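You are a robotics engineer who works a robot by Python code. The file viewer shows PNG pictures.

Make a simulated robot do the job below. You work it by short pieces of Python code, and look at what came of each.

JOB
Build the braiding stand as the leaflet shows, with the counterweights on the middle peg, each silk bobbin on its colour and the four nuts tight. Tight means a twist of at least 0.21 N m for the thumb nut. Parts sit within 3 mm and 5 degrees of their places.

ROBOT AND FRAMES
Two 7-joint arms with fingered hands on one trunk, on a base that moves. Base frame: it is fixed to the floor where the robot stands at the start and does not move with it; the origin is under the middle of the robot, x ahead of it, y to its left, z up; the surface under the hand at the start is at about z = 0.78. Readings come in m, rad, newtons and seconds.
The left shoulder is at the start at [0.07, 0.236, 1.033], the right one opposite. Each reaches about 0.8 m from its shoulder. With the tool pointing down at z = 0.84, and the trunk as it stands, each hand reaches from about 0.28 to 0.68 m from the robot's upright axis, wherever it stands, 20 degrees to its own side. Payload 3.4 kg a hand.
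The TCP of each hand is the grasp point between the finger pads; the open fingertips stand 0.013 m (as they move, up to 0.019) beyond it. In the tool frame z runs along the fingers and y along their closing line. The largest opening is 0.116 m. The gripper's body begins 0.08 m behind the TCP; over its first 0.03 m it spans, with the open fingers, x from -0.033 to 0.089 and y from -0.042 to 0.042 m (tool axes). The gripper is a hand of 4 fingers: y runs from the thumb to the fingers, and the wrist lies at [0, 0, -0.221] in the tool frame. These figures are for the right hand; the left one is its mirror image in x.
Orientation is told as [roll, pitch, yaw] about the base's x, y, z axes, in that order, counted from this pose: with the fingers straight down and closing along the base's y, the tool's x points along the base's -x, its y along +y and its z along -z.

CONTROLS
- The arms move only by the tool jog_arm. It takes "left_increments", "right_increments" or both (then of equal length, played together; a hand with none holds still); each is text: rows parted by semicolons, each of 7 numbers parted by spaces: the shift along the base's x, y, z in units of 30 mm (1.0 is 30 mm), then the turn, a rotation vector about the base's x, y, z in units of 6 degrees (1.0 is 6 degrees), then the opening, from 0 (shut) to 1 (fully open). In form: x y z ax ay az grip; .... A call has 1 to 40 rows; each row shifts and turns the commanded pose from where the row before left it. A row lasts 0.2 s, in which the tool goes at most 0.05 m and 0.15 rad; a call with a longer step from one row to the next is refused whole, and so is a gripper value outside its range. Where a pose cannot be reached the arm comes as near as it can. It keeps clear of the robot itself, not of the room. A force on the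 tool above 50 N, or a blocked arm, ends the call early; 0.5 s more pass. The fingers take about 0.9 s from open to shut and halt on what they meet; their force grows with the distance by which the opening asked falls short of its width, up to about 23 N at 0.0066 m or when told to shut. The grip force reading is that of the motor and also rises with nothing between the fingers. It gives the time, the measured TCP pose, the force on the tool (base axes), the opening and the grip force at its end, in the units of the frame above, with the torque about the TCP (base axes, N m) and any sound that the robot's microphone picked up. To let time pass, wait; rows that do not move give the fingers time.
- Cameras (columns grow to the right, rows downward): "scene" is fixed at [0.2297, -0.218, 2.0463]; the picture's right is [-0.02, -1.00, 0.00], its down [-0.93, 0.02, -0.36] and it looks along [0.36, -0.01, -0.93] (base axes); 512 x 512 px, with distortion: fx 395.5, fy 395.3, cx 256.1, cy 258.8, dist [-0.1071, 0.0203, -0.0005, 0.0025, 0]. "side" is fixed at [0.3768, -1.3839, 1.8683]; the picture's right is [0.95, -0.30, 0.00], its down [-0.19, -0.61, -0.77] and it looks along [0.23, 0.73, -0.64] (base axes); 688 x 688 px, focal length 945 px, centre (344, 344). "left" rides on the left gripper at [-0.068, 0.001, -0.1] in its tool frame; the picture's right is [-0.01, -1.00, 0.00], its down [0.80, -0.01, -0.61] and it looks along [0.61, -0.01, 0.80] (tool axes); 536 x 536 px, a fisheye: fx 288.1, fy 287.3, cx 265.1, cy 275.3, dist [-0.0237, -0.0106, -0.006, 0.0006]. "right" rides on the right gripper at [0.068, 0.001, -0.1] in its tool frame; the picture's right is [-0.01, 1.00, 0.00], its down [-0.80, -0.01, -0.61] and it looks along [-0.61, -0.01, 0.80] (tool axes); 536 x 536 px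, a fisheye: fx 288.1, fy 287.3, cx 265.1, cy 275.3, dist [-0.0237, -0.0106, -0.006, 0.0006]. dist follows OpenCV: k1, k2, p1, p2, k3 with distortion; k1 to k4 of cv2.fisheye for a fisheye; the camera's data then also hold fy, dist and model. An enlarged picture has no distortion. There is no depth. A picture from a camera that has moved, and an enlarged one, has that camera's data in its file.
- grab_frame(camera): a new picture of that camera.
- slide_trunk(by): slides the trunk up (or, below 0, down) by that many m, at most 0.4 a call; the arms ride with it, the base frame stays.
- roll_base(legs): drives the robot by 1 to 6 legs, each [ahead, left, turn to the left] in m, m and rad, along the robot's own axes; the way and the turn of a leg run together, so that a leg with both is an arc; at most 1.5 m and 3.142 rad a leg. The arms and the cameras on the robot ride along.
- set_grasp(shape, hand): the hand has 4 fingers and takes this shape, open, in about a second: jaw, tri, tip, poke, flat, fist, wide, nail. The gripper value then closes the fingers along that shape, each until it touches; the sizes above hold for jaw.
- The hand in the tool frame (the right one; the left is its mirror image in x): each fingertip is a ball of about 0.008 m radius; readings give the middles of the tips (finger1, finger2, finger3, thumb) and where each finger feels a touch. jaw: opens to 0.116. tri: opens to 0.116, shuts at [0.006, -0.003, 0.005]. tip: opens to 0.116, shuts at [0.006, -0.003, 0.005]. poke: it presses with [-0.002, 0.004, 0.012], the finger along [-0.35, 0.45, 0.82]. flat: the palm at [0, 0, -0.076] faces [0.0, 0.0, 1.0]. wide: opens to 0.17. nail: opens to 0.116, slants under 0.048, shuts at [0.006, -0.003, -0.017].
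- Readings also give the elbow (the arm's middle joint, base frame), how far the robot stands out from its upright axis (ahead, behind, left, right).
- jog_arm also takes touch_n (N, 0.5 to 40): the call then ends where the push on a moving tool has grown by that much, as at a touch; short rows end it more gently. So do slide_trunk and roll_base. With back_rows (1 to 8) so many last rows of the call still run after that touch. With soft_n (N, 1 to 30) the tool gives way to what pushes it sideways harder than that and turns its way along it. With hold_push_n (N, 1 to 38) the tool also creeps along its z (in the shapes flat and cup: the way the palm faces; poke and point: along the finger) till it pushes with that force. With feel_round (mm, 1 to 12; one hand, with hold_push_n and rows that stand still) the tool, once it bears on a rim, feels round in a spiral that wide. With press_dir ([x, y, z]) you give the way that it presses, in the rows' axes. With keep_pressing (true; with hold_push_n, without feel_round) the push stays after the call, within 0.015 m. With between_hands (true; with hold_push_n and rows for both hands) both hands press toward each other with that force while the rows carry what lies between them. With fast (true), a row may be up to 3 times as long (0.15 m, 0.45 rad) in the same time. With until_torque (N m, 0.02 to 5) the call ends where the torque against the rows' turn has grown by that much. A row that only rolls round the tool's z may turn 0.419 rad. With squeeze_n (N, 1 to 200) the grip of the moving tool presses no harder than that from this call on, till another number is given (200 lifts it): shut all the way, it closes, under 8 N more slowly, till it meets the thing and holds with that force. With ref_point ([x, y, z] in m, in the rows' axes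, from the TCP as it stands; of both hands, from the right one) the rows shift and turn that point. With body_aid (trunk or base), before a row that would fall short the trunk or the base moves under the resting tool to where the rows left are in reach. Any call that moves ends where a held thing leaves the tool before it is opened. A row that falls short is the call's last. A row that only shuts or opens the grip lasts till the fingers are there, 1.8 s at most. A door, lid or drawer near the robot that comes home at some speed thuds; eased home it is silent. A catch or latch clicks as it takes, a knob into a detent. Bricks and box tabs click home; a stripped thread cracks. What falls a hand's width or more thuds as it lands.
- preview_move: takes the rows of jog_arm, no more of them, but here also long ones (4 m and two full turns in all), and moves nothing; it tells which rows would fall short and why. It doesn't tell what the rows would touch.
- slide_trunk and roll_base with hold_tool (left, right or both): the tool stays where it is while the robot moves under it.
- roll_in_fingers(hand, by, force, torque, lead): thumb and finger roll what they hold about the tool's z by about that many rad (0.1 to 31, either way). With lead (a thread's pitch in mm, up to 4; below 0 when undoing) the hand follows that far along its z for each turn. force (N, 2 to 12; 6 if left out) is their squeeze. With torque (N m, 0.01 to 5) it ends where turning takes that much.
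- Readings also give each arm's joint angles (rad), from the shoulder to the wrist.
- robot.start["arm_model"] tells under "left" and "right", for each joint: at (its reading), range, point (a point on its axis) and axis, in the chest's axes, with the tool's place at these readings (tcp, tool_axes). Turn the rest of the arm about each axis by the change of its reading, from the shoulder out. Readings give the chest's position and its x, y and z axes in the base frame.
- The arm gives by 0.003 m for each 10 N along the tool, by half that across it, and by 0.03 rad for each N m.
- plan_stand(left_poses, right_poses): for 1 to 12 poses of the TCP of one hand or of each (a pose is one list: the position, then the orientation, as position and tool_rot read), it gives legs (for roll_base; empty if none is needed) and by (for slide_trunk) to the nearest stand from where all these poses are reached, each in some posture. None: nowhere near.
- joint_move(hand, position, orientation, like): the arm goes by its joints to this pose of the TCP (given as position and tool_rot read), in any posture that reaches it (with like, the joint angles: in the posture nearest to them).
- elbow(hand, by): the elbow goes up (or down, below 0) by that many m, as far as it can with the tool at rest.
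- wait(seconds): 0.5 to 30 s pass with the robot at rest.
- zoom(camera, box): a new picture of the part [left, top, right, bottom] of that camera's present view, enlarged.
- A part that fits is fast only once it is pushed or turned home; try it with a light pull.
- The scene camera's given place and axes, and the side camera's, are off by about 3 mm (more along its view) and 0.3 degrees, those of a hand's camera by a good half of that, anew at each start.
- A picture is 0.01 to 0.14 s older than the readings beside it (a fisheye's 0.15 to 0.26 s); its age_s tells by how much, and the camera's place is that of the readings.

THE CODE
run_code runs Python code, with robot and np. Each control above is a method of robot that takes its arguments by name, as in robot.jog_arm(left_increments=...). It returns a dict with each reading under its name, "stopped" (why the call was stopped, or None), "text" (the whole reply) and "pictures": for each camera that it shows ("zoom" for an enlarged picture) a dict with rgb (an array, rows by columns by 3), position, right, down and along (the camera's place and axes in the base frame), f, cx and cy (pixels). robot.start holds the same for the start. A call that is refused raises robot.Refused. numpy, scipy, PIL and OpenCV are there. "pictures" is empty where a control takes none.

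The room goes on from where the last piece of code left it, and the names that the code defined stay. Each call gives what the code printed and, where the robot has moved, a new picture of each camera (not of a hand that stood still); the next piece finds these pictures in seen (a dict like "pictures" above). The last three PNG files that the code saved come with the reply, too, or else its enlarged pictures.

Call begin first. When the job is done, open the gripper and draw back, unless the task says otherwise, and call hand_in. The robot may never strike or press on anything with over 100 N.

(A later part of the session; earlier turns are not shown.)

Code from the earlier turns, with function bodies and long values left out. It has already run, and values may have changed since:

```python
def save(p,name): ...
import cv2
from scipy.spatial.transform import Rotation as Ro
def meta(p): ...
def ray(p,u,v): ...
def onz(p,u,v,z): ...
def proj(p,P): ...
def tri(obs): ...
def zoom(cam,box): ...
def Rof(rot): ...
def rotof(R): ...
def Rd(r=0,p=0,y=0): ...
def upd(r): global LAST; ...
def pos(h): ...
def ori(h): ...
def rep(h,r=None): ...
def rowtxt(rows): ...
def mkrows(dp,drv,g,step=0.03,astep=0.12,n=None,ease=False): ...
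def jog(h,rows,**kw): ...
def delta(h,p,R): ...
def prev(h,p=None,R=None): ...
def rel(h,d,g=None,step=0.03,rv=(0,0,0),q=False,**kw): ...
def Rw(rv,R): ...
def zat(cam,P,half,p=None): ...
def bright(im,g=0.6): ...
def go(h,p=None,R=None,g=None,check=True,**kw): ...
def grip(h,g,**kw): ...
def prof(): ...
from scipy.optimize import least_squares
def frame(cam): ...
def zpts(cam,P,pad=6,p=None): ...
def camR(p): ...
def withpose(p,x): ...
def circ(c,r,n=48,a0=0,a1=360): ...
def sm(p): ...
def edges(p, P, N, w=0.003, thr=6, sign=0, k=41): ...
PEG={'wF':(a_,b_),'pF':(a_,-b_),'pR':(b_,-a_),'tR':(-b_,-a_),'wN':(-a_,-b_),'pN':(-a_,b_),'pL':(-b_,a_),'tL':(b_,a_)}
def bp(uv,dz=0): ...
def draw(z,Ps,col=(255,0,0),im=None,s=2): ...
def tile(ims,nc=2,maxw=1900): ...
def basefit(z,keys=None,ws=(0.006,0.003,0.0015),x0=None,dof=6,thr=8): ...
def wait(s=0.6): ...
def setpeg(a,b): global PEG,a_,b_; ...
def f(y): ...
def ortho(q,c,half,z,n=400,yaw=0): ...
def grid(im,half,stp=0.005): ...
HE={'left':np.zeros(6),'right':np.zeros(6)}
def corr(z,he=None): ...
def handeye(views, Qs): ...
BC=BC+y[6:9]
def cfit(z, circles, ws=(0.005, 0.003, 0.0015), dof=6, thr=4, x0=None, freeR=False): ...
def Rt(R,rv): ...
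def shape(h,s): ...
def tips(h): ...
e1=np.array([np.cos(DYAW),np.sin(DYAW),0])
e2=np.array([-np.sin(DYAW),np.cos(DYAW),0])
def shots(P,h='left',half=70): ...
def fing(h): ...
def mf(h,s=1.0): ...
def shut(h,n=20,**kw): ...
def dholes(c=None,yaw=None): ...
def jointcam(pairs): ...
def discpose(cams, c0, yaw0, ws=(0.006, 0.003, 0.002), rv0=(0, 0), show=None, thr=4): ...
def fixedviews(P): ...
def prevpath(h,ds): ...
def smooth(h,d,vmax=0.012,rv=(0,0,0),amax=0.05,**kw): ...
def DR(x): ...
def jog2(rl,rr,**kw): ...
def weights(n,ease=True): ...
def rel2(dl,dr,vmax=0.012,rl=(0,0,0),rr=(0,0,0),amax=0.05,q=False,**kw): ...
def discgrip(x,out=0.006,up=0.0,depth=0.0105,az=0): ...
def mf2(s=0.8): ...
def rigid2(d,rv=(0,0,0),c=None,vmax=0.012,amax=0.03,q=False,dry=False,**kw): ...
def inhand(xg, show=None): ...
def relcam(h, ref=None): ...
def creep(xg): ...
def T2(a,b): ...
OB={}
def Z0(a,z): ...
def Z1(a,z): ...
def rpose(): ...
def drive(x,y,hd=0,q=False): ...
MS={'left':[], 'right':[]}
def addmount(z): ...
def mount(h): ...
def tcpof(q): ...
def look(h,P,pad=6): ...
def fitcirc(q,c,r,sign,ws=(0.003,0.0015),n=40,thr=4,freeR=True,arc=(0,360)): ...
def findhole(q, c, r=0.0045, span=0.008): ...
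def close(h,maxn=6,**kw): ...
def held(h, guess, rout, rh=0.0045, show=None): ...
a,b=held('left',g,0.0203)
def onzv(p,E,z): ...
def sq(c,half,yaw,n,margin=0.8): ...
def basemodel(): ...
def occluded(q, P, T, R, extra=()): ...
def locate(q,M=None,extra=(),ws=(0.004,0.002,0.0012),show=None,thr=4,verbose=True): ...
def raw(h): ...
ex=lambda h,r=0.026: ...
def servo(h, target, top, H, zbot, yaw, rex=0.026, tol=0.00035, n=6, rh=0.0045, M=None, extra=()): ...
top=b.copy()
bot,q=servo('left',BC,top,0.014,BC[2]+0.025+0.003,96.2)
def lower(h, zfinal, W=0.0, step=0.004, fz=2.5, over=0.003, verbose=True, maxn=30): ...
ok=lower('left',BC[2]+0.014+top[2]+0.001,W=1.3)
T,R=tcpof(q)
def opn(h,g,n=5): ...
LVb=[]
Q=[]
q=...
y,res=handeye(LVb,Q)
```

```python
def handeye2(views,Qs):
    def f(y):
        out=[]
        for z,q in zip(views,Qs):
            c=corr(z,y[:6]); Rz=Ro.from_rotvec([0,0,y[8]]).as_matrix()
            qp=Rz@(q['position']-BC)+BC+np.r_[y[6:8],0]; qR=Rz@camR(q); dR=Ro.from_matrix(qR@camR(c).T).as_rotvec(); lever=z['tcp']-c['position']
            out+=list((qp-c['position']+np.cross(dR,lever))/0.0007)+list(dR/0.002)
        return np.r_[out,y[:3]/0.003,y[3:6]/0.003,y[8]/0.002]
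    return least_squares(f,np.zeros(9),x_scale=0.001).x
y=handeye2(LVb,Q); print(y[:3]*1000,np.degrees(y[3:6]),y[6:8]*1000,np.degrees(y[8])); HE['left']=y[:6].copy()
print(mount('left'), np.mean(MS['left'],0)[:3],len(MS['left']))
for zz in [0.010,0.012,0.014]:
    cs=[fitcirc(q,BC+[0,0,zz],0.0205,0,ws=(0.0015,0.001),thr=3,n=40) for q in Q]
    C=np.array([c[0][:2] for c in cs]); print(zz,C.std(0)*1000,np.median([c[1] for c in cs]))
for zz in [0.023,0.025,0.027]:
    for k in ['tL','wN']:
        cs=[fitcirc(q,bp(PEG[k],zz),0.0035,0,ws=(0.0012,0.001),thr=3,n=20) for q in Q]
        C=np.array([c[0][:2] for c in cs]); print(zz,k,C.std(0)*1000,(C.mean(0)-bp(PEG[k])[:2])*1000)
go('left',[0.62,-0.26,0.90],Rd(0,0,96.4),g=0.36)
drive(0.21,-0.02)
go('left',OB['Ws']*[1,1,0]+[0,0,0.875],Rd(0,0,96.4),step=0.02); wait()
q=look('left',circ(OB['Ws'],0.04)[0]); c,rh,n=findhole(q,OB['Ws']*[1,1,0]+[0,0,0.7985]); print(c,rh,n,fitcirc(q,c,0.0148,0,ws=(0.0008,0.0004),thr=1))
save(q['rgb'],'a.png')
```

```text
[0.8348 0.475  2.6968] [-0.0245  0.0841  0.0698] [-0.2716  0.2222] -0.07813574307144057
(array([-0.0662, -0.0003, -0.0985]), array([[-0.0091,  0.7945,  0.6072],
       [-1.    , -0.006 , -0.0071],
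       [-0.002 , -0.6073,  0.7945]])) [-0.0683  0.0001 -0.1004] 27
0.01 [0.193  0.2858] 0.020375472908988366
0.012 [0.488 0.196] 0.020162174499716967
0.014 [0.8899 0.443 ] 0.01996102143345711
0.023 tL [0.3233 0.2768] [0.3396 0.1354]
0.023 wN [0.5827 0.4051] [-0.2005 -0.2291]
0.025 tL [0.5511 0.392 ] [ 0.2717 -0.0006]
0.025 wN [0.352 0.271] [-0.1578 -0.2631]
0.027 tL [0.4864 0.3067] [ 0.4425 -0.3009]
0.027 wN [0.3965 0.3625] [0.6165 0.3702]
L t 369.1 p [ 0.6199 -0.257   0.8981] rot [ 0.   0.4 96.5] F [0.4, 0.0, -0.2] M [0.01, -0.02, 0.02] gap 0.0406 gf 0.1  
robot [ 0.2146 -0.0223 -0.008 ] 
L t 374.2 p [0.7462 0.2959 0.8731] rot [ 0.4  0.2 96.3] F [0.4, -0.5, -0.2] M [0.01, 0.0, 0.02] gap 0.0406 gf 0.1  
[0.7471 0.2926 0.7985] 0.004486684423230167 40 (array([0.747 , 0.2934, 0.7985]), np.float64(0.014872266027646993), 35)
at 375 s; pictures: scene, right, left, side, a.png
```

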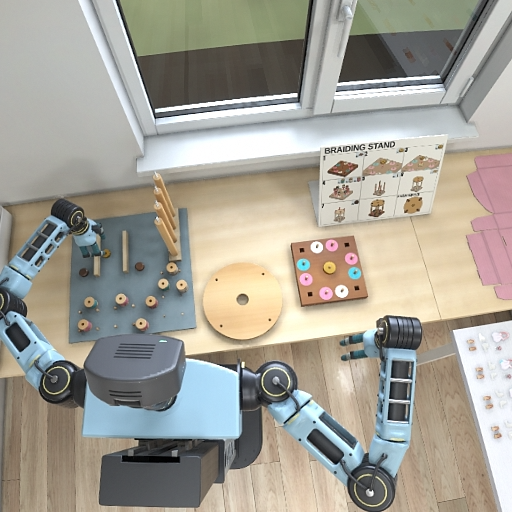

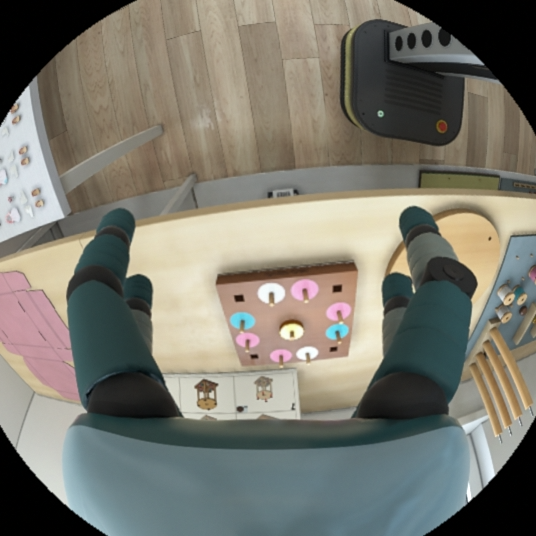

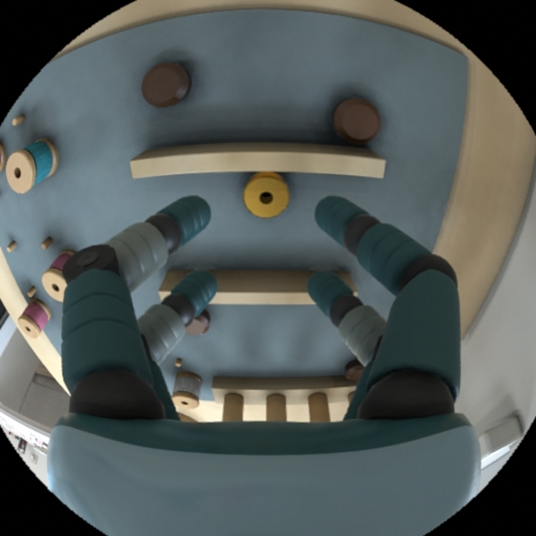

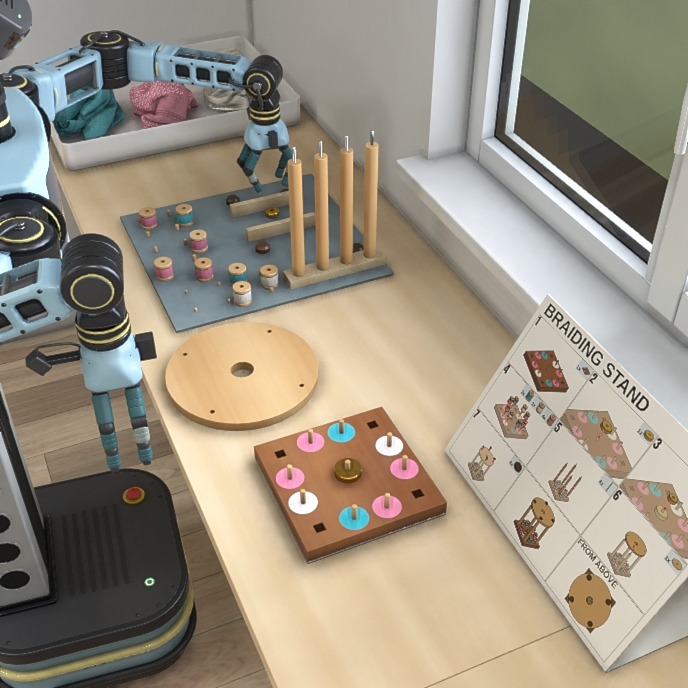

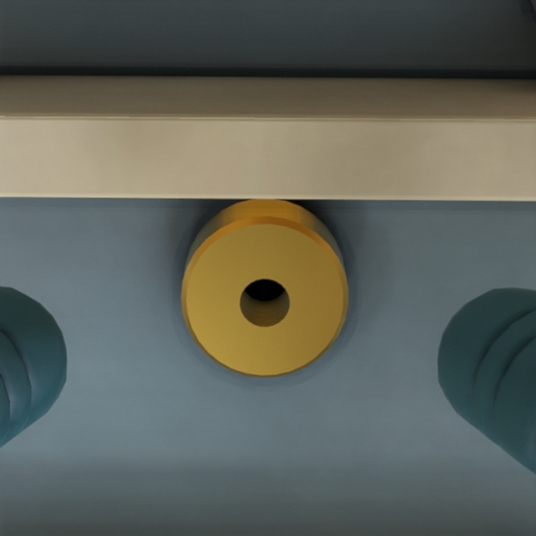

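```python
def approach(h,c,yaw,off,zs,rh=0.0045,find=None):
    # steps down over a part whose top centre is c, re-centring by the hand camera; off = grasp point in tool x,y
    c=np.array(c,float)
    for zt in zs:
        wait(); q=look(h,circ(c,0.03)[0]); c,r1,n=find(q,c) if find else findhole(q,c,rh,0.006); T,R=tcpof(q)
        Rn=Rd(0,0,yaw); d=c-Rn@[off[0],off[1],0]-T; d[2]=0 if zt is None else zt-T[2]
        rv=np.degrees(Ro.from_matrix(Rn@R.T).as_rotvec()); rv=rv*(np.linalg.norm(rv)>0.5)
        print('   part',c,'r %.2f'%(r1*1e3),n,'move',(d*1000).round(1))
        if np.linalg.norm(d[:2])>0.002 and abs(d[2])>0.005:
            rel(h,d*[1,1,0],rv=rv,q=True); d[:2]=0; rv=rv*0
        r=rel(h,d,rv=rv,step=0.005,q=True,touch_n=4) if abs(d[2])>0 else rel(h,d,rv=rv,q=True)
        if r['stopped']: raise RuntimeError('touch on the way down')
    return c
shape('left','tip'); opn('left',0.42)
c=approach('left',c,96.4,(-0.019,0),[0.83,0.808,None])
r=rel('left',[0,0,-0.012],step=0.0015,touch_n=2); print(mf('left')); fing('left')
q=look('left',circ(c,0.03)[0]); c1,r1,n=findhole(q,c); T,R=tcpof(q); print(R.T@(c1-T))
save(q['rgb'],'a.png')
```

```text
part [0.7471 0.2927 0.7985] r 4.49 40 move [  4.6 -22.6 -43.9]
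   part [0.7483 0.2935 0.7985] r 4.52 40 move [  0.4   1.2 -23.7]
   part [0.7471 0.2909 0.7985] r 4.56 40 move [-1.5 -0.   0. ]
L t 386.8 p [0.7494 0.272  0.8014] rot [ 0.2  0.2 96.3] F [-0.3, 0.9, -0.4] M [-0.01, 0.04, 0.01] gap 0.0485 gf 0.1 STOP: stopped in row 5 (left hand): the force on the tool changed by as much as was asked; the commanded pose now lies on the row's line, as far along as the tool got
[0.27 0.06 0.53]
   tips [[-0.0195, 0.0321, 0.0045], [0.019, 0.0322, 0.0049], [0.0185, -0.0327, 0.005], [-0.0185, -0.0327, 0.0039]] touch [None, None, [0.0167, -0.0357, 0.0137], None] gap 0.0485 gf 0.0
[-0.0188 -0.0006  0.0038]
at 388 s; pictures: scene, left, side, a.png
```

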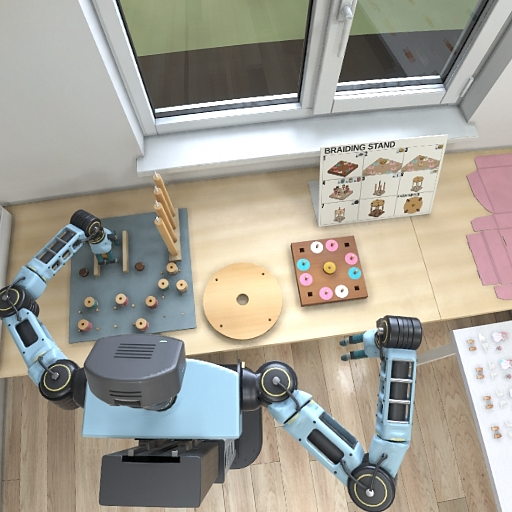

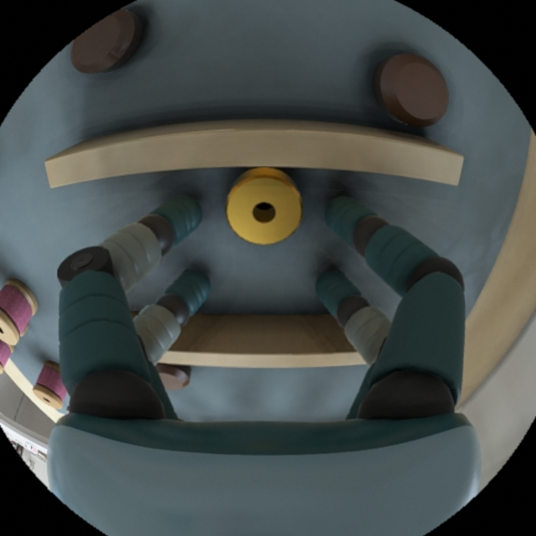

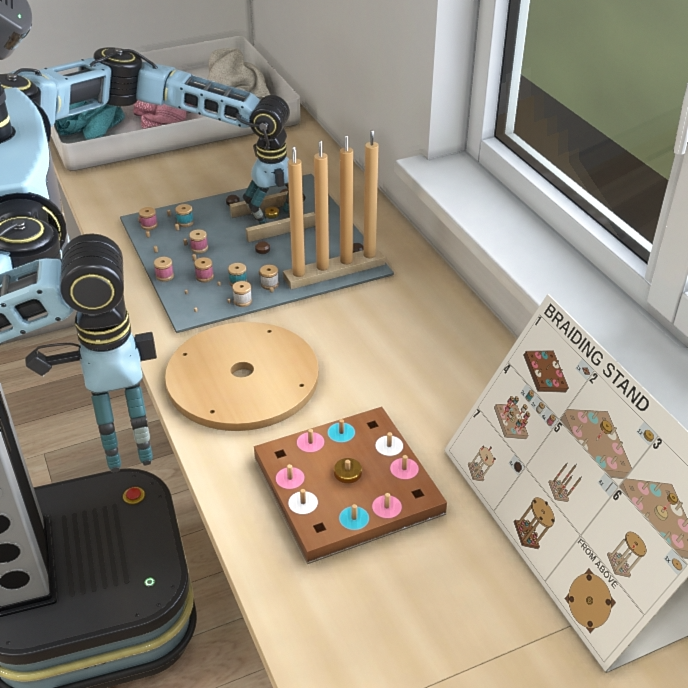

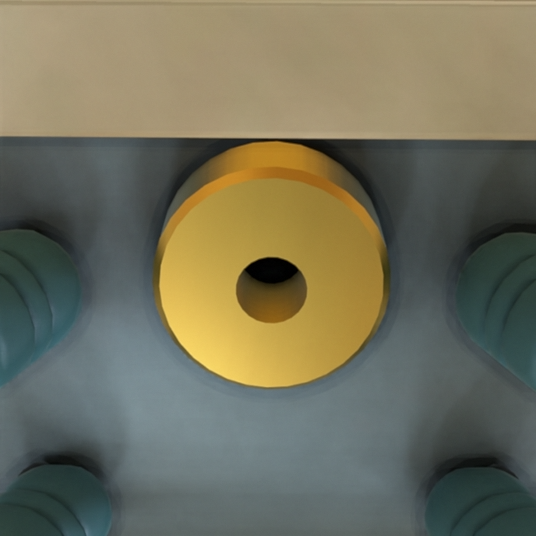

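```python
close('left',squeeze_n=8); print(LAST['left_mean force'])
a,b=held('left',np.array([-0.019,0,0.003]),0.0148)
rel('left',[0,0,0.002],q=True); smooth('left',-0.022*e2,0.004); print(mf('left')); a,b=held('left',np.array([-0.019,0,0.003]),0.0148)
rel('left',[0,0,-0.004],step=0.001,touch_n=2); opn('left',0.42); rel('left',[0,0,0.03],step=0.01,q=True)
shape('left','jaw'); opn('left',0.42,2)
c=approach('left',c-0.022*e2,96.4,(0,0),[0.812,None])
r=rel('left',[0,0,-0.015],step=0.0015,touch_n=2); print(mf('left')); fing('left')
q=look('left',circ(c,0.03)[0]); c1,r1,n=findhole(q,c); T,R=tcpof(q); print(R.T@(c1-T))
close('left',squeeze_n=200); print(LAST['left_mean force'])
a,b=held('left',np.array([0,0,0.003]),0.0148)
smooth('left',[0,0,0.012],0.004); print(mf('left')); fing('left')
a,b=held('left',np.array([0,0,0.003]),0.0148,show='a.png')
```

```text
tips [[-0.0185, 0.0201, 0.004], [0.0188, 0.0033, 0.0041], [0.0191, -0.0079, 0.0041], [-0.0194, -0.0215, 0.0045]] touch [[-0.0189, 0.0145, 0.0041], None, None, [-0.0181, -0.0152, 0.0037]] gap 0.0172 gf 8.2
[0.9, -0.09, 0.77]
   held: plane [-19.19  -0.42   3.  ] by size [-17.36  -0.43   6.95] rh 4.54 rout 14.25 40 50 hole-rim [ 0.01 -0.    0.  ]
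L t 393.9 p [0.7528 0.2548 0.8031] rot [ 0.1  0.2 96.4] F [0.0, 5.4, 3.6] M [-0.15, -0.01, 0.05] gap 0.0172 gf 7.8  
[-0.03  5.56  1.72]
   held: plane [-19.18  -0.41   3.  ] by size [-17.49  -0.41   6.64] rh 4.55 rout 14.29 40 53 hole-rim [-0.    0.02  0.  ]
L t 396.1 p [0.7523 0.2549 0.8029] rot [ 0.2  0.5 96.7] F [0.0, 3.5, -0.3] M [-0.05, 0.0, 0.04] gap 0.0175 gf 8.1 STOP: stopped in row 4 (left hand): the force on the tool changed by as much as was asked; the commanded pose now lies on the row's line, as far along as the tool got
   part [0.7493 0.2727 0.7985] r 4.50 40 move [ -1.2  22.9 -20.3]
   part [0.7506 0.2719 0.7985] r 4.53 40 move [ 0.5 -1.6  0. ]
L t 411.9 p [0.7505 0.2742 0.8022] rot [ 0.1  0.1 96.6] F [0.6, 0.9, 0.3] M [0.04, -0.06, 0.03] gap 0.0485 gf 0.1 STOP: stopped in row 10 (left hand): the force on the tool changed by as much as was asked; the commanded pose now lies on the row's line, as far along as the tool got
[-0.03  0.44  0.49]
   tips [[-0.0194, 0.0316, 0.0047], [0.0197, 0.0317, 0.0046], [0.0184, -0.0321, 0.0053], [-0.0184, -0.033, 0.0039]] touch None gap 0.0491 gf 0.0
[0.0009 0.0003 0.0048]
   tips [[-0.0193, 0.0062, 0.0034], [0.0188, 0.0051, 0.0043], [0.0196, -0.006, 0.0036], [-0.0194, -0.0062, 0.0024]] touch [None, None, None, [-0.0169, -0.0028, 0.003]] gap 0.004 gf 16.4
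[-0.18, -0.03, 0.24]
   held: plane [ 1.6  -1.45  3.  ] by size [ 1.74 -1.45  3.2 ] rh 4.56 rout 14.77 40 44 hole-rim [ 0.45 -0.25  0.  ]
L t 423.7 p [0.7505 0.2734 0.8127] rot [ 0.2  0.1 96.5] F [0.5, 0.3, -1.5] M [0.06, -0.01, -0.01] gap 0.0036 gf 23.1  
[-0.12 -0.07 -0.46]
   tips [[-0.0193, 0.0064, 0.0037], [0.0185, 0.0034, 0.0039], [0.0187, -0.0047, 0.0037], [-0.0204, -0.0041, 0.0015]] touch None gap 0.0 gf 22.7
   held: plane [ 0.99 -1.37  3.  ] by size [ 0.23 -1.36  1.86] rh 4.53 rout 14.97 40 45 hole-rim [-0.07 -0.32  0.  ]
at 425 s; pictures: scene, left, side, a.png
```

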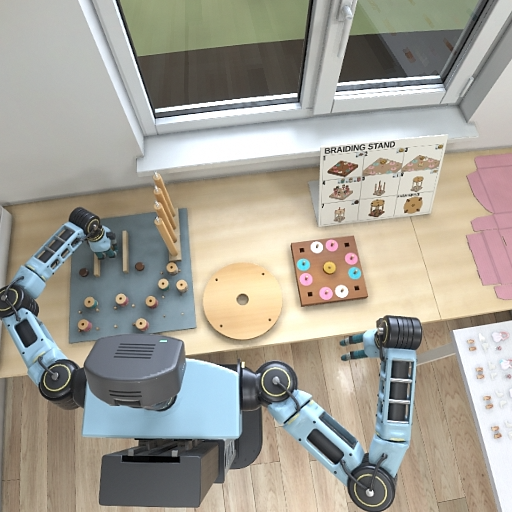

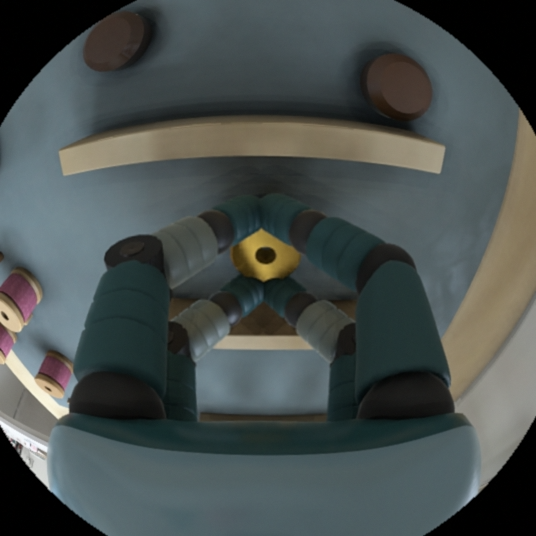

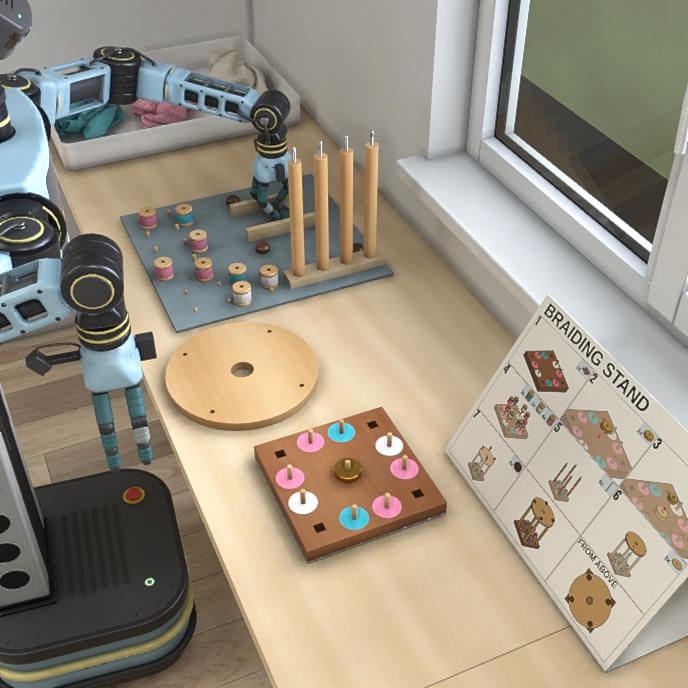

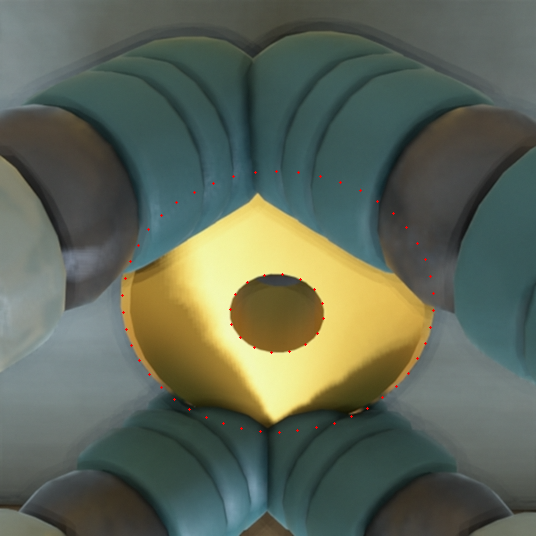

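```python
smooth('left',0.009*e2,0.003)
r=rel('left',[0,0,-0.014],step=0.0015,touch_n=2); opn('left',0.42); rel('left',[0,0,0.03],step=0.01,q=True)
shape('left','tip'); opn('left',0.40,2)
c=approach('left',c+0.009*e2,96.4,(-0.019,0),[0.812,None,None])
r=rel('left',[0,0,-0.015],step=0.0015,touch_n=2.5); print(mf('left')); fing('left')
close('left',squeeze_n=12); print(LAST['left_mean force'])
a,b=held('left',np.array([-0.019,0,0.002]),0.0141)
smooth('left',[0,0,0.012],0.004); print(mf('left')); fing('left')
a,b=held('left',np.array([-0.019,0,0.002]),0.0141,show='a.png')
```

```text
L t 425.7 p [0.7507 0.2849 0.8147] rot [ 0.2  0.2 96.5] F [1.4, -0.4, -0.4] M [0.01, -0.01, -0.03] gap 0.0 gf 22.7  
L t 428.4 p [0.7503 0.2819 0.8026] rot [ 0.2  0.2 96.5] F [0.7, -0.6, 0.0] M [0.07, -0.02, 0.02] gap 0.0 gf 22.7 STOP: stopped in row 10 (left hand): the force on the tool changed by as much as was asked; the commanded pose now lies on the row's line, as far along as the tool got
   part [0.7454 0.2893 0.7985] r 4.84 5 move [ -1.7 -13.  -16.5]
   part [0.7507 0.2964 0.7985] r 4.54 13 move [3.7 8.  0. ]
   part [0.7545 0.3018 0.7985] r 4.53 13 move [5.7 5.  0. ]
L t 443.6 p [0.758  0.2819 0.8023] rot [ 0.1  0.1 96.6] F [0.8, 0.7, 1.9] M [0.0, -0.08, 0.01] gap 0.0457 gf 0.1 STOP: stopped in row 10 (left hand): the force on the tool changed by as much as was asked; the commanded pose now lies on the row's line, as far along as the tool got
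[-0.06  0.43  1.24]
   tips [[-0.0188, 0.031, 0.0046], [0.019, 0.0313, 0.005], [0.0185, -0.0306, 0.0055], [-0.0184, -0.0306, 0.0057]] touch [None, None, None, [-0.019, -0.033, 0.0147]] gap 0.046 gf 0.0
   tips [[-0.019, 0.0049, 0.0041], [0.0192, 0.0038, 0.0039], [0.0194, -0.0073, 0.0047], [-0.0205, -0.0063, 0.0031]] touch [[-0.0168, 0.0027, 0.0031], [0.015, 0.0029, 0.004], [0.0148, -0.0029, 0.0043], [-0.0171, -0.0037, 0.0029]] gap 0.0015 gf 12.0
[0.06, 0.1, 0.29]
   held: plane [-24.81   1.64   1.99] by size [-24.42   1.66   2.95] rh 4.12 rout 13.97 14 19 hole-rim [-0.12 -0.04  0.  ]
L t 448.8 p [0.7581 0.2815 0.8144] rot [ 0.2  0.1 96.5] F [0.5, -0.3, -0.6] M [0.01, 0.01, 0.0] gap 0.0015 gf 11.8  
[-0.14  0.27 -0.54]
   tips [[-0.019, 0.0049, 0.0041], [0.0192, 0.0038, 0.0039], [0.0194, -0.0073, 0.0047], [-0.0205, -0.0063, 0.0031]] touch [[-0.016, 0.0015, 0.0028], [0.0152, 0.0032, 0.0039], [0.0144, -0.0032, 0.0038], [-0.0176, -0.0031, 0.0028]] gap 0.0015 gf 12.1
   held: plane [-15.5   -2.46   2.  ] by size [-14.54  -2.5    3.91] rh 3.60 rout 13.84 13 26 hole-rim [-0.14  0.22  0.  ]
at 450 s; pictures: scene, left, side, a.png
```

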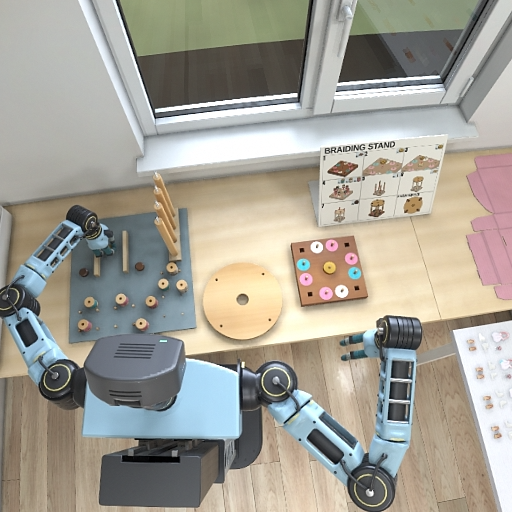

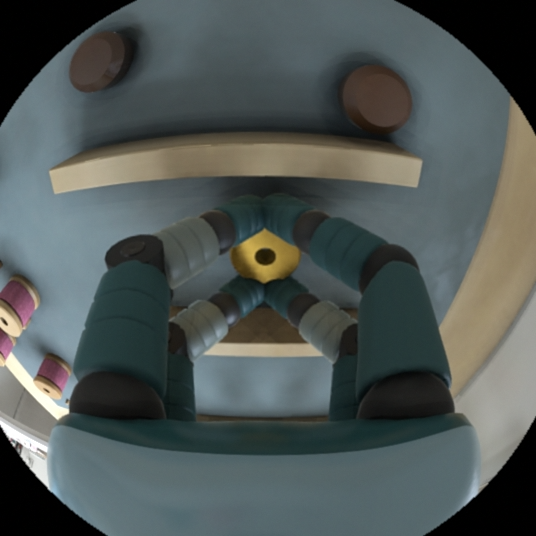

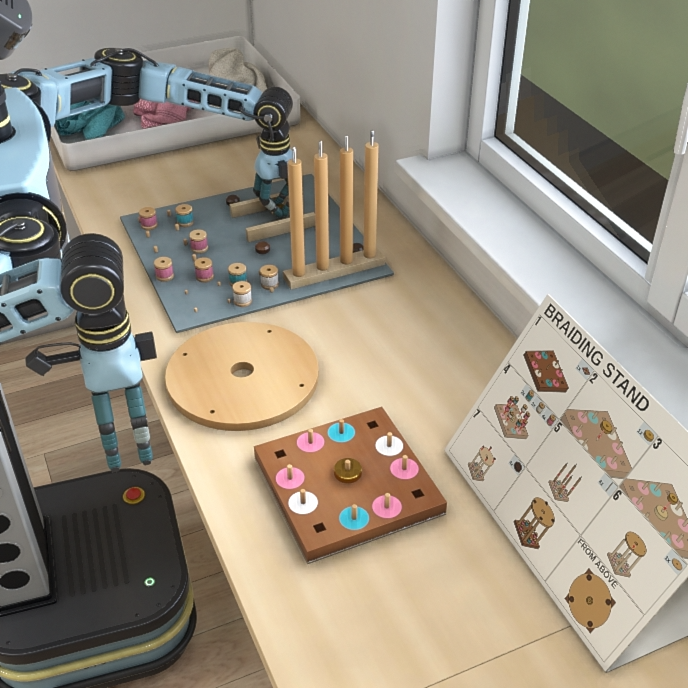

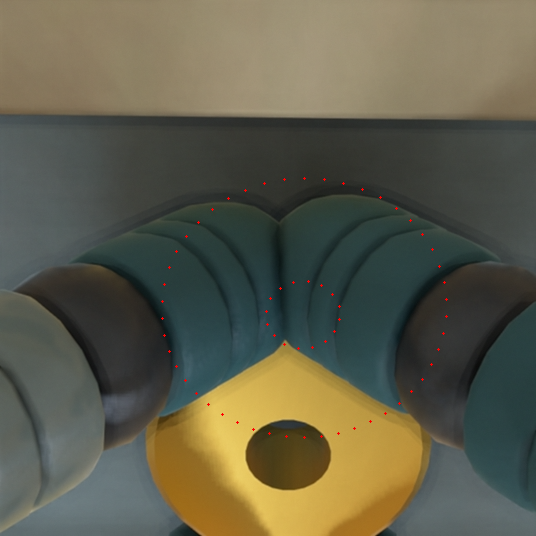

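```python
g=np.array([0.001,-0.001,0.002])
a,b=held('left',g,0.0141)
for i in range(2):
    smooth('left',0.04*e1,0.012); smooth('left',-0.04*e1,0.012)
    wait(); a,b=held('left',g,0.0141,show='b.png'); fing('left')
print(mf('left',3))
save(tile([zat('side',pos('left'),30)['rgb']],1),'a.png')
```

```text
held: plane [ 0.96 -1.22  2.  ] by size [ 0.52 -1.21  1.34] rh 4.51 rout 14.19 40 38 hole-rim [ 0.01 -0.09  0.  ]
L t 451.6 p [0.7968 0.2855 0.8151] rot [ 0.2  0.2 96.5] F [0.0, 0.6, -0.2] M [-0.01, 0.04, 0.05] gap 0.0014 gf 11.9  
L t 453.3 p [0.7587 0.2833 0.8145] rot [ 0.2  0.1 96.5] F [0.1, -0.2, 0.1] M [0.04, 0.01, -0.01] gap 0.0014 gf 11.9  
   held: plane [ 0.89 -1.22  2.  ] by size [ 0.45 -1.21  1.34] rh 4.50 rout 14.19 40 38 hole-rim [-0.   -0.18  0.  ]
   tips [[-0.019, 0.0049, 0.0041], [0.0192, 0.0038, 0.0039], [0.0194, -0.0073, 0.0047], [-0.0205, -0.0063, 0.0031]] touch [[-0.016, 0.0014, 0.0029], [0.0151, 0.003, 0.0045], [0.0147, -0.0033, 0.004], [-0.017, -0.0036, 0.0028]] gap 0.0014 gf 11.8
L t 455.7 p [0.798  0.2869 0.8149] rot [ 0.2  0.1 96.5] F [-0.5, 1.1, -0.5] M [-0.02, 0.02, 0.0] gap 0.0014 gf 12.0  
L t 457.5 p [0.7576 0.282  0.8138] rot [ 0.2  0.1 96.5] F [0.5, -0.4, -1.3] M [0.02, -0.02, -0.02] gap 0.0014 gf 11.8  
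   held: plane [ 0.91 -1.28  2.  ] by size [ 0.49 -1.28  1.37] rh 4.51 rout 14.19 40 42 hole-rim [ 0.01 -0.12  0.  ]
   tips [[-0.019, 0.0049, 0.0041], [0.0192, 0.0038, 0.0039], [0.0194, -0.0073, 0.0047], [-0.0205, -0.0063, 0.0031]] touch [[-0.016, 0.002, 0.0028], [0.0153, 0.0031, 0.004], [0.0146, -0.0029, 0.004], None] gap 0.0014 gf 12.0
[-0.15 -0.03 -0.6 ]
at 461 s; pictures: scene, side, b.png, a.png
```

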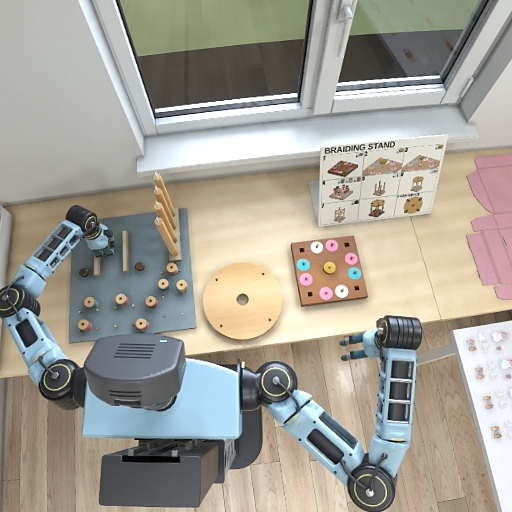

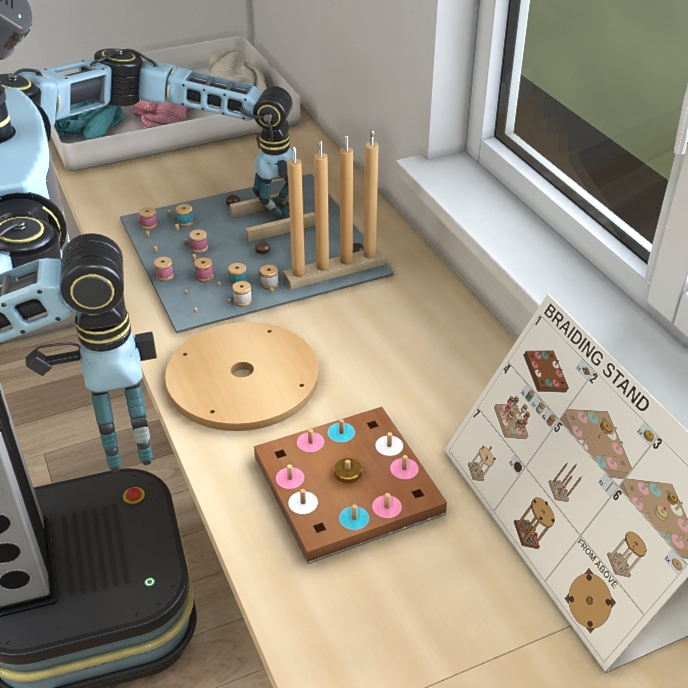

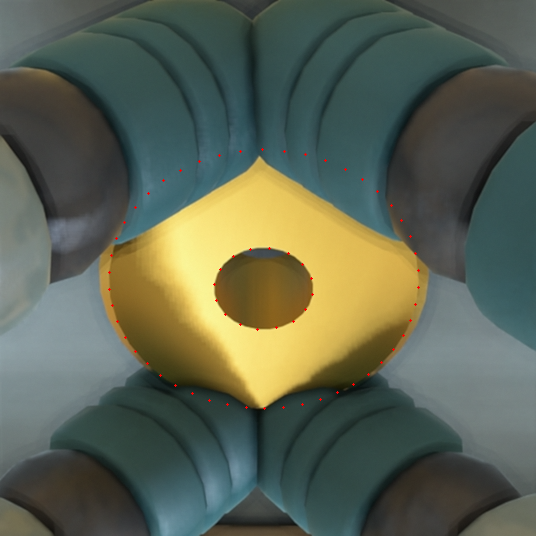

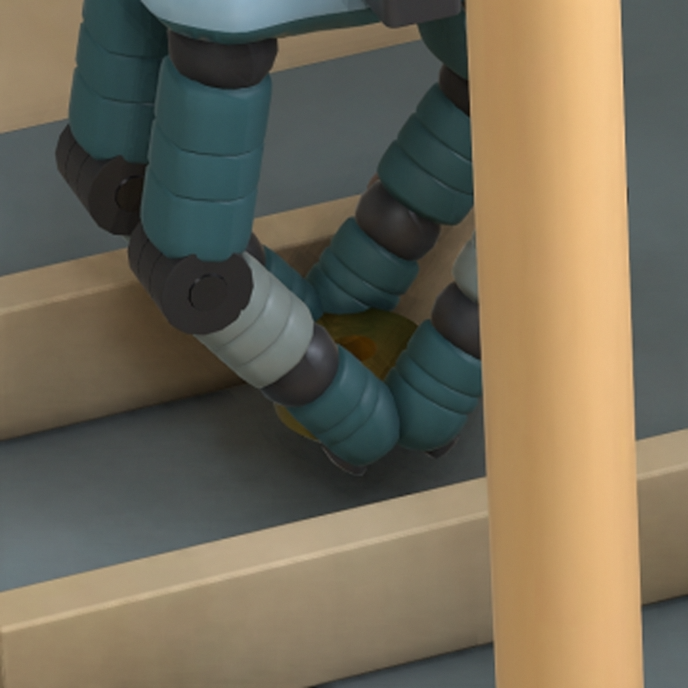

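```python
def held(h,guess,rout,rh=0.0045,show=None):
    T0,R_=pos(h),ori(h); c=T0+R_@guess
    q=look(h,circ(c,rout+0.008)[0]); T,Rr=tcpof(q); c=T+Rr@guess
    c,r1,n1=findhole(q,c,rh,0.005)
    if n1<28: save(q['rgb'],'fail.png'); raise RuntimeError('hole not found in hand')
    c2,r2,n2=fitcirc(q,c,rout,0,ws=(0.0007,0.0005,0.0004),thr=1,n=60)
    o=np.array(q['position']); c3=o+(c-o)*rout/r2
    print('   held: plane',(Rr.T@(c-T)*1000).round(2),'by size',(Rr.T@(c3-T)*1000).round(2),'rh %.2f rout %.2f'%(r1*1e3,r2*1e3),n1,n2,'hole-rim',((c-c2)*1000).round(2))
    if show: save(draw(q,np.vstack([circ(c2,r2)[0],circ(c,r1,16)[0]]),s=1),show)
    return Rr.T@(c-T),Rr.T@(c3-T)
def sgo(h,p,R=None,vmax=0.02,amax=0.1,**kw):
    t=prev(h,p,R)
    if not t.startswith('every'): raise RuntimeError(t.split('\n')[0])
    dp,drv=delta(h,p,R); r=smooth(h,dp,vmax,rv=np.degrees(drv),amax=amax,**kw)
    if r['stopped']: raise RuntimeError(r['stopped'])
    return r
g=a.copy()
smooth('left',[0,0,0.048],0.01); sgo('left',[0.62,0.19,0.862]); wait()
a,b=held('left',g,0.0141); assert np.linalg.norm(a-g)<0.0005
drive(0.21,-0.46); wait(); a,b=held('left',g,0.0141); assert np.linalg.norm(a-g)<0.0008
sgo('left',[BC[0],BC[1],0.862],Rd(0,0,96.2)); wait(); a,b=held('left',g,0.0141)
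top=(a+b)/2
bot,q=servo('left',BC,top,0.012,BC[2]+0.024+0.003,96.2)
if bot is not None:
    z0=pos('left')[2]
    ok=lower('left',z0-0.0155,W=0.6,step=0.003); print(ok,z0-pos('left')[2]); fing('left')
save(zat('side',BC+[0,0,0.02],40),'a.png')
```

```text
L t 463.0 p [0.7568 0.2834 0.8617] rot [ 0.2  0.2 96.5] F [0.9, 0.0, -1.4] M [0.0, 0.0, 0.0] gap 0.0014 gf 11.7  
L t 465.7 p [0.6228 0.1883 0.8629] rot [ 0.2  0.1 96.5] F [-0.3, -1.0, -0.3] M [0.03, -0.01, 0.01] gap 0.0014 gf 11.8  
   held: plane [ 0.86 -1.25  2.  ] by size [ 0.66 -1.25  1.69] rh 4.50 rout 14.14 39 36 hole-rim [-0.01 -0.07  0.  ]
robot [ 0.2076 -0.4576 -0.022 ] 
   held: plane [ 0.85 -1.25  2.  ] by size [-0.05 -1.24  0.66] rh 4.50 rout 14.29 37 38 hole-rim [0.02 0.33 0.  ]
L t 473.1 p [ 0.6696 -0.4689  0.8628] rot [ 0.3  0.1 96.1] F [-0.1, -0.5, -0.7] M [-0.02, 0.0, 0.0] gap 0.0014 gf 11.7  
   held: plane [ 0.87 -1.36  2.  ] by size [ 0.54 -1.35  1.52] rh 4.50 rout 14.17 40 38 hole-rim [-0.02 -0.06  0.  ]
   locate [ 0.8 -0.2  1.2] [-0.03  0.15  0.06] {np.str_('b'): (32, -0.06), np.str_('s'): (56, -0.04), np.str_('c'): (194, 0.05)} mad 0.10
   servo err [ -0.82   0.41 -12.87] raw-hole minus model [-0.27  0.34  0.  ] rot [ 0.08 -0.28  0.07]
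   servo err [0.72 1.27 0.02] raw-hole minus model [-0.28  0.33  0.  ] rot [-0.06 -0.28  0.06]
   servo err [-0.24  1.2  -0.16] raw-hole minus model [-0.29  0.34  0.  ] rot [-0.11 -0.3   0.06]
   servo err [-0.23 -0.01  0.59] raw-hole minus model [-0.29  0.32  0.  ] rot [-0.04 -0.31  0.06]
   z-left 12.3 [-0.01 -0.14 -0.42]
   z-left 10.5 [ 1.05 -3.11  0.27]
   z-left 5.3 [-0.7  -0.48 -0.57]
   z-left 3.7 [-0.43 -0.03 -0.69]
   z-left 1.3 [ 0.4  -0.2  -0.77]
   z-left 1.6 [-2.27 -2.6  -1.02]
   z-left 0.3 [-0.86 -0.57  0.62]
   z-left 0.2 [-0.23 -0.52  1.49]
   z-left 0.1 [ 0.31 -0.16  3.54]
True 0.01539999999999997
   tips [[-0.019, 0.0049, 0.0041], [0.0192, 0.0038, 0.0039], [0.02, -0.0058, 0.0037], [-0.0188, -0.0056, 0.003]] touch [[-0.0162, 0.002, 0.0022], None, [0.0156, -0.0028, 0.0048], None] gap 0.0012 gf 12.0
at 491 s; pictures: scene, right, left, side, a.png
```

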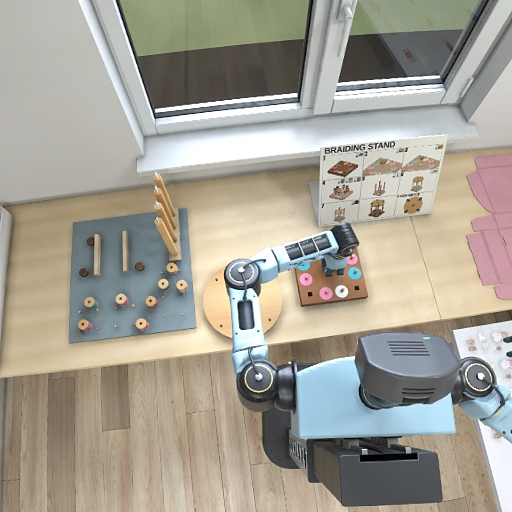

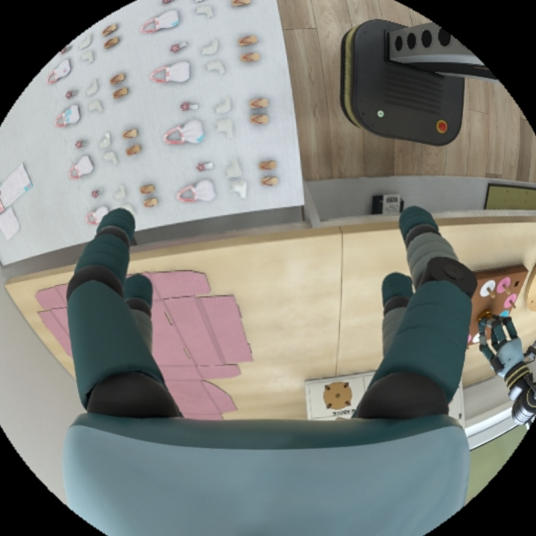

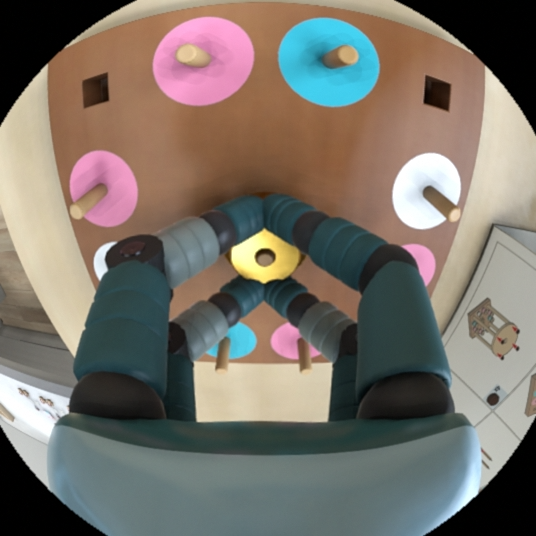

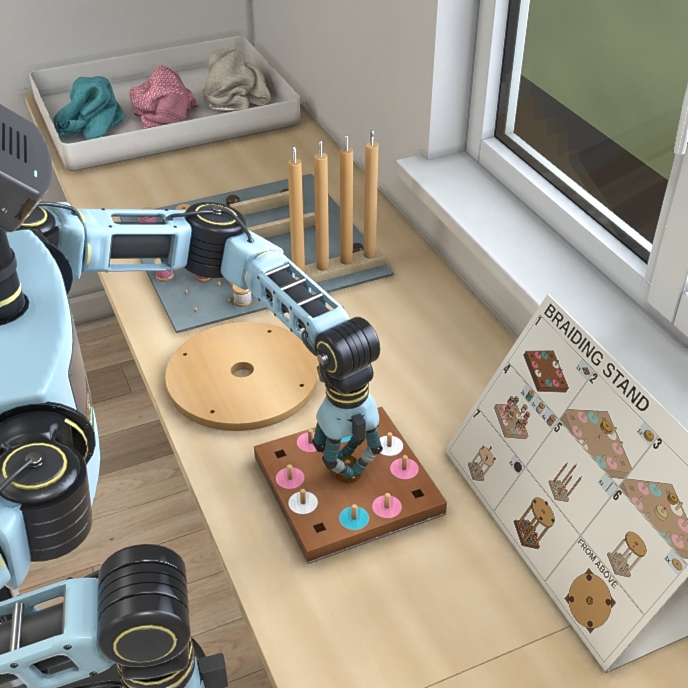

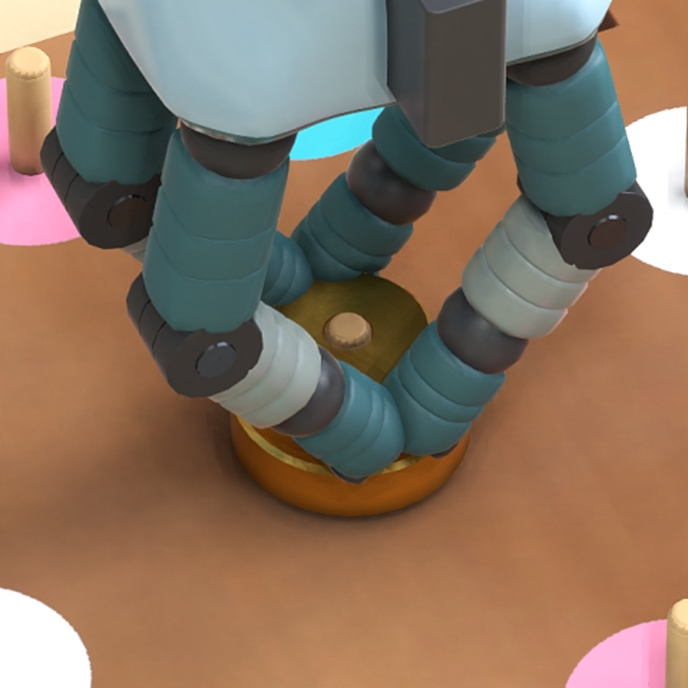

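```python
rel('left',[0,0,0.0006],q=True); opn('left',0.38); rel('left',[0,0,0.06],step=0.012); wait()
im1=zat('side',BC+[0,0,0.02],30)['rgb']
def approach(h,c,Rn,off,zs,rh=0.0045,find=None,span=0.006):
    # steps down over a part whose top centre is c; off: tool point that goes on the part's axis; zs: heights of that point
    c=np.array(c,float); off=np.array(off,float)
    for zt in zs:
        wait(); q=look(h,circ(c,0.03)[0]); c,r1,n=find(q,c) if find else findhole(q,c,rh,span); T,R=tcpof(q)
        if n<28: save(q['rgb'],'fail.png'); raise RuntimeError('part not found %s'%n)
        d=c-Rn@off-T; d[2]=0 if zt is None else zt-(T+Rn@off)[2]
        rv=np.degrees(Ro.from_matrix(Rn@R.T).as_rotvec()); rv=rv*(np.linalg.norm(rv)>0.5)
        print('   part',c,'r %.2f'%(r1*1e3),n,'move',(d*1000).round(1))
        if np.linalg.norm(d[:2])>0.002 and abs(d[2])>0.005:
            rel(h,d*[1,1,0],rv=rv,q=True); d[:2]=0; rv=rv*0
        r=rel(h,d,rv=rv,step=0.005,q=True,touch_n=4) if abs(d[2])>0 else rel(h,d,rv=rv,q=True)
        if r['stopped']: raise RuntimeError('touch on the way down')
    return c
shape('left','jaw'); sgo('left',[0.60,-0.25,0.90],vmax=0.03); opn('left',0.36,1)
drive(0.15,-0.10)
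RB=Rd(0,0,96.2); c=OB['P1'].copy(); c[2]=0.824
sgo('left',c+[0,0,0.06],RB,vmax=0.03)
c=approach('left',c,RB,[0,0,0.005],[0.845,0.8135,None])
wait(); q=look('left',circ(c,0.03)[0]); print(findhole(q,c),fitcirc(q,c,0.0168,0,ws=(0.002,0.001,0.0005),thr=1))
save(tile([cv2.resize(im1,(536,536)),q['rgb'],cv2.resize(zat('side',c,35)['rgb'],(536,536))],3),'a.png')
```

```text
L t 495.2 p [ 0.6704 -0.4686  0.8935] rot [ 0.3  0.1 96.2] F [-0.6, 0.7, 0.3] M [-0.01, 0.02, -0.01] gap 0.0444 gf 0.0  
L t 499.5 p [ 0.5976 -0.2487  0.8982] rot [ 0.3  0.2 96.1] F [-0.5, 0.9, 0.3] M [-0.02, 0.02, 0.01] gap 0.1146 gf 0.1  
robot [ 0.1429 -0.1036  0.004 ] 
L t 505.5 p [0.5668 0.1155 0.8842] rot [ 0.   0.1 96. ] F [-0.9, -0.1, -0.4] M [0.0, 0.01, -0.02] gap 0.0414 gf 0.0  
   part [0.5686 0.1131 0.824 ] r 4.50 40 move [  2.6  -0.9 -35.1]
   part [0.5679 0.1164 0.824 ] r 4.47 40 move [ -0.6  -0.1 -28.9]
   part [0.5685 0.1156 0.824 ] r 4.49 40 move [-0.1 -1.1  0. ]
(array([0.567 , 0.1167, 0.824 ]), np.float64(0.004446029849957653), 40) (array([0.5671, 0.1166, 0.824 ]), np.float64(0.016086372902335205), 37)
at 513 s; pictures: scene, right, left, side, a.png
```

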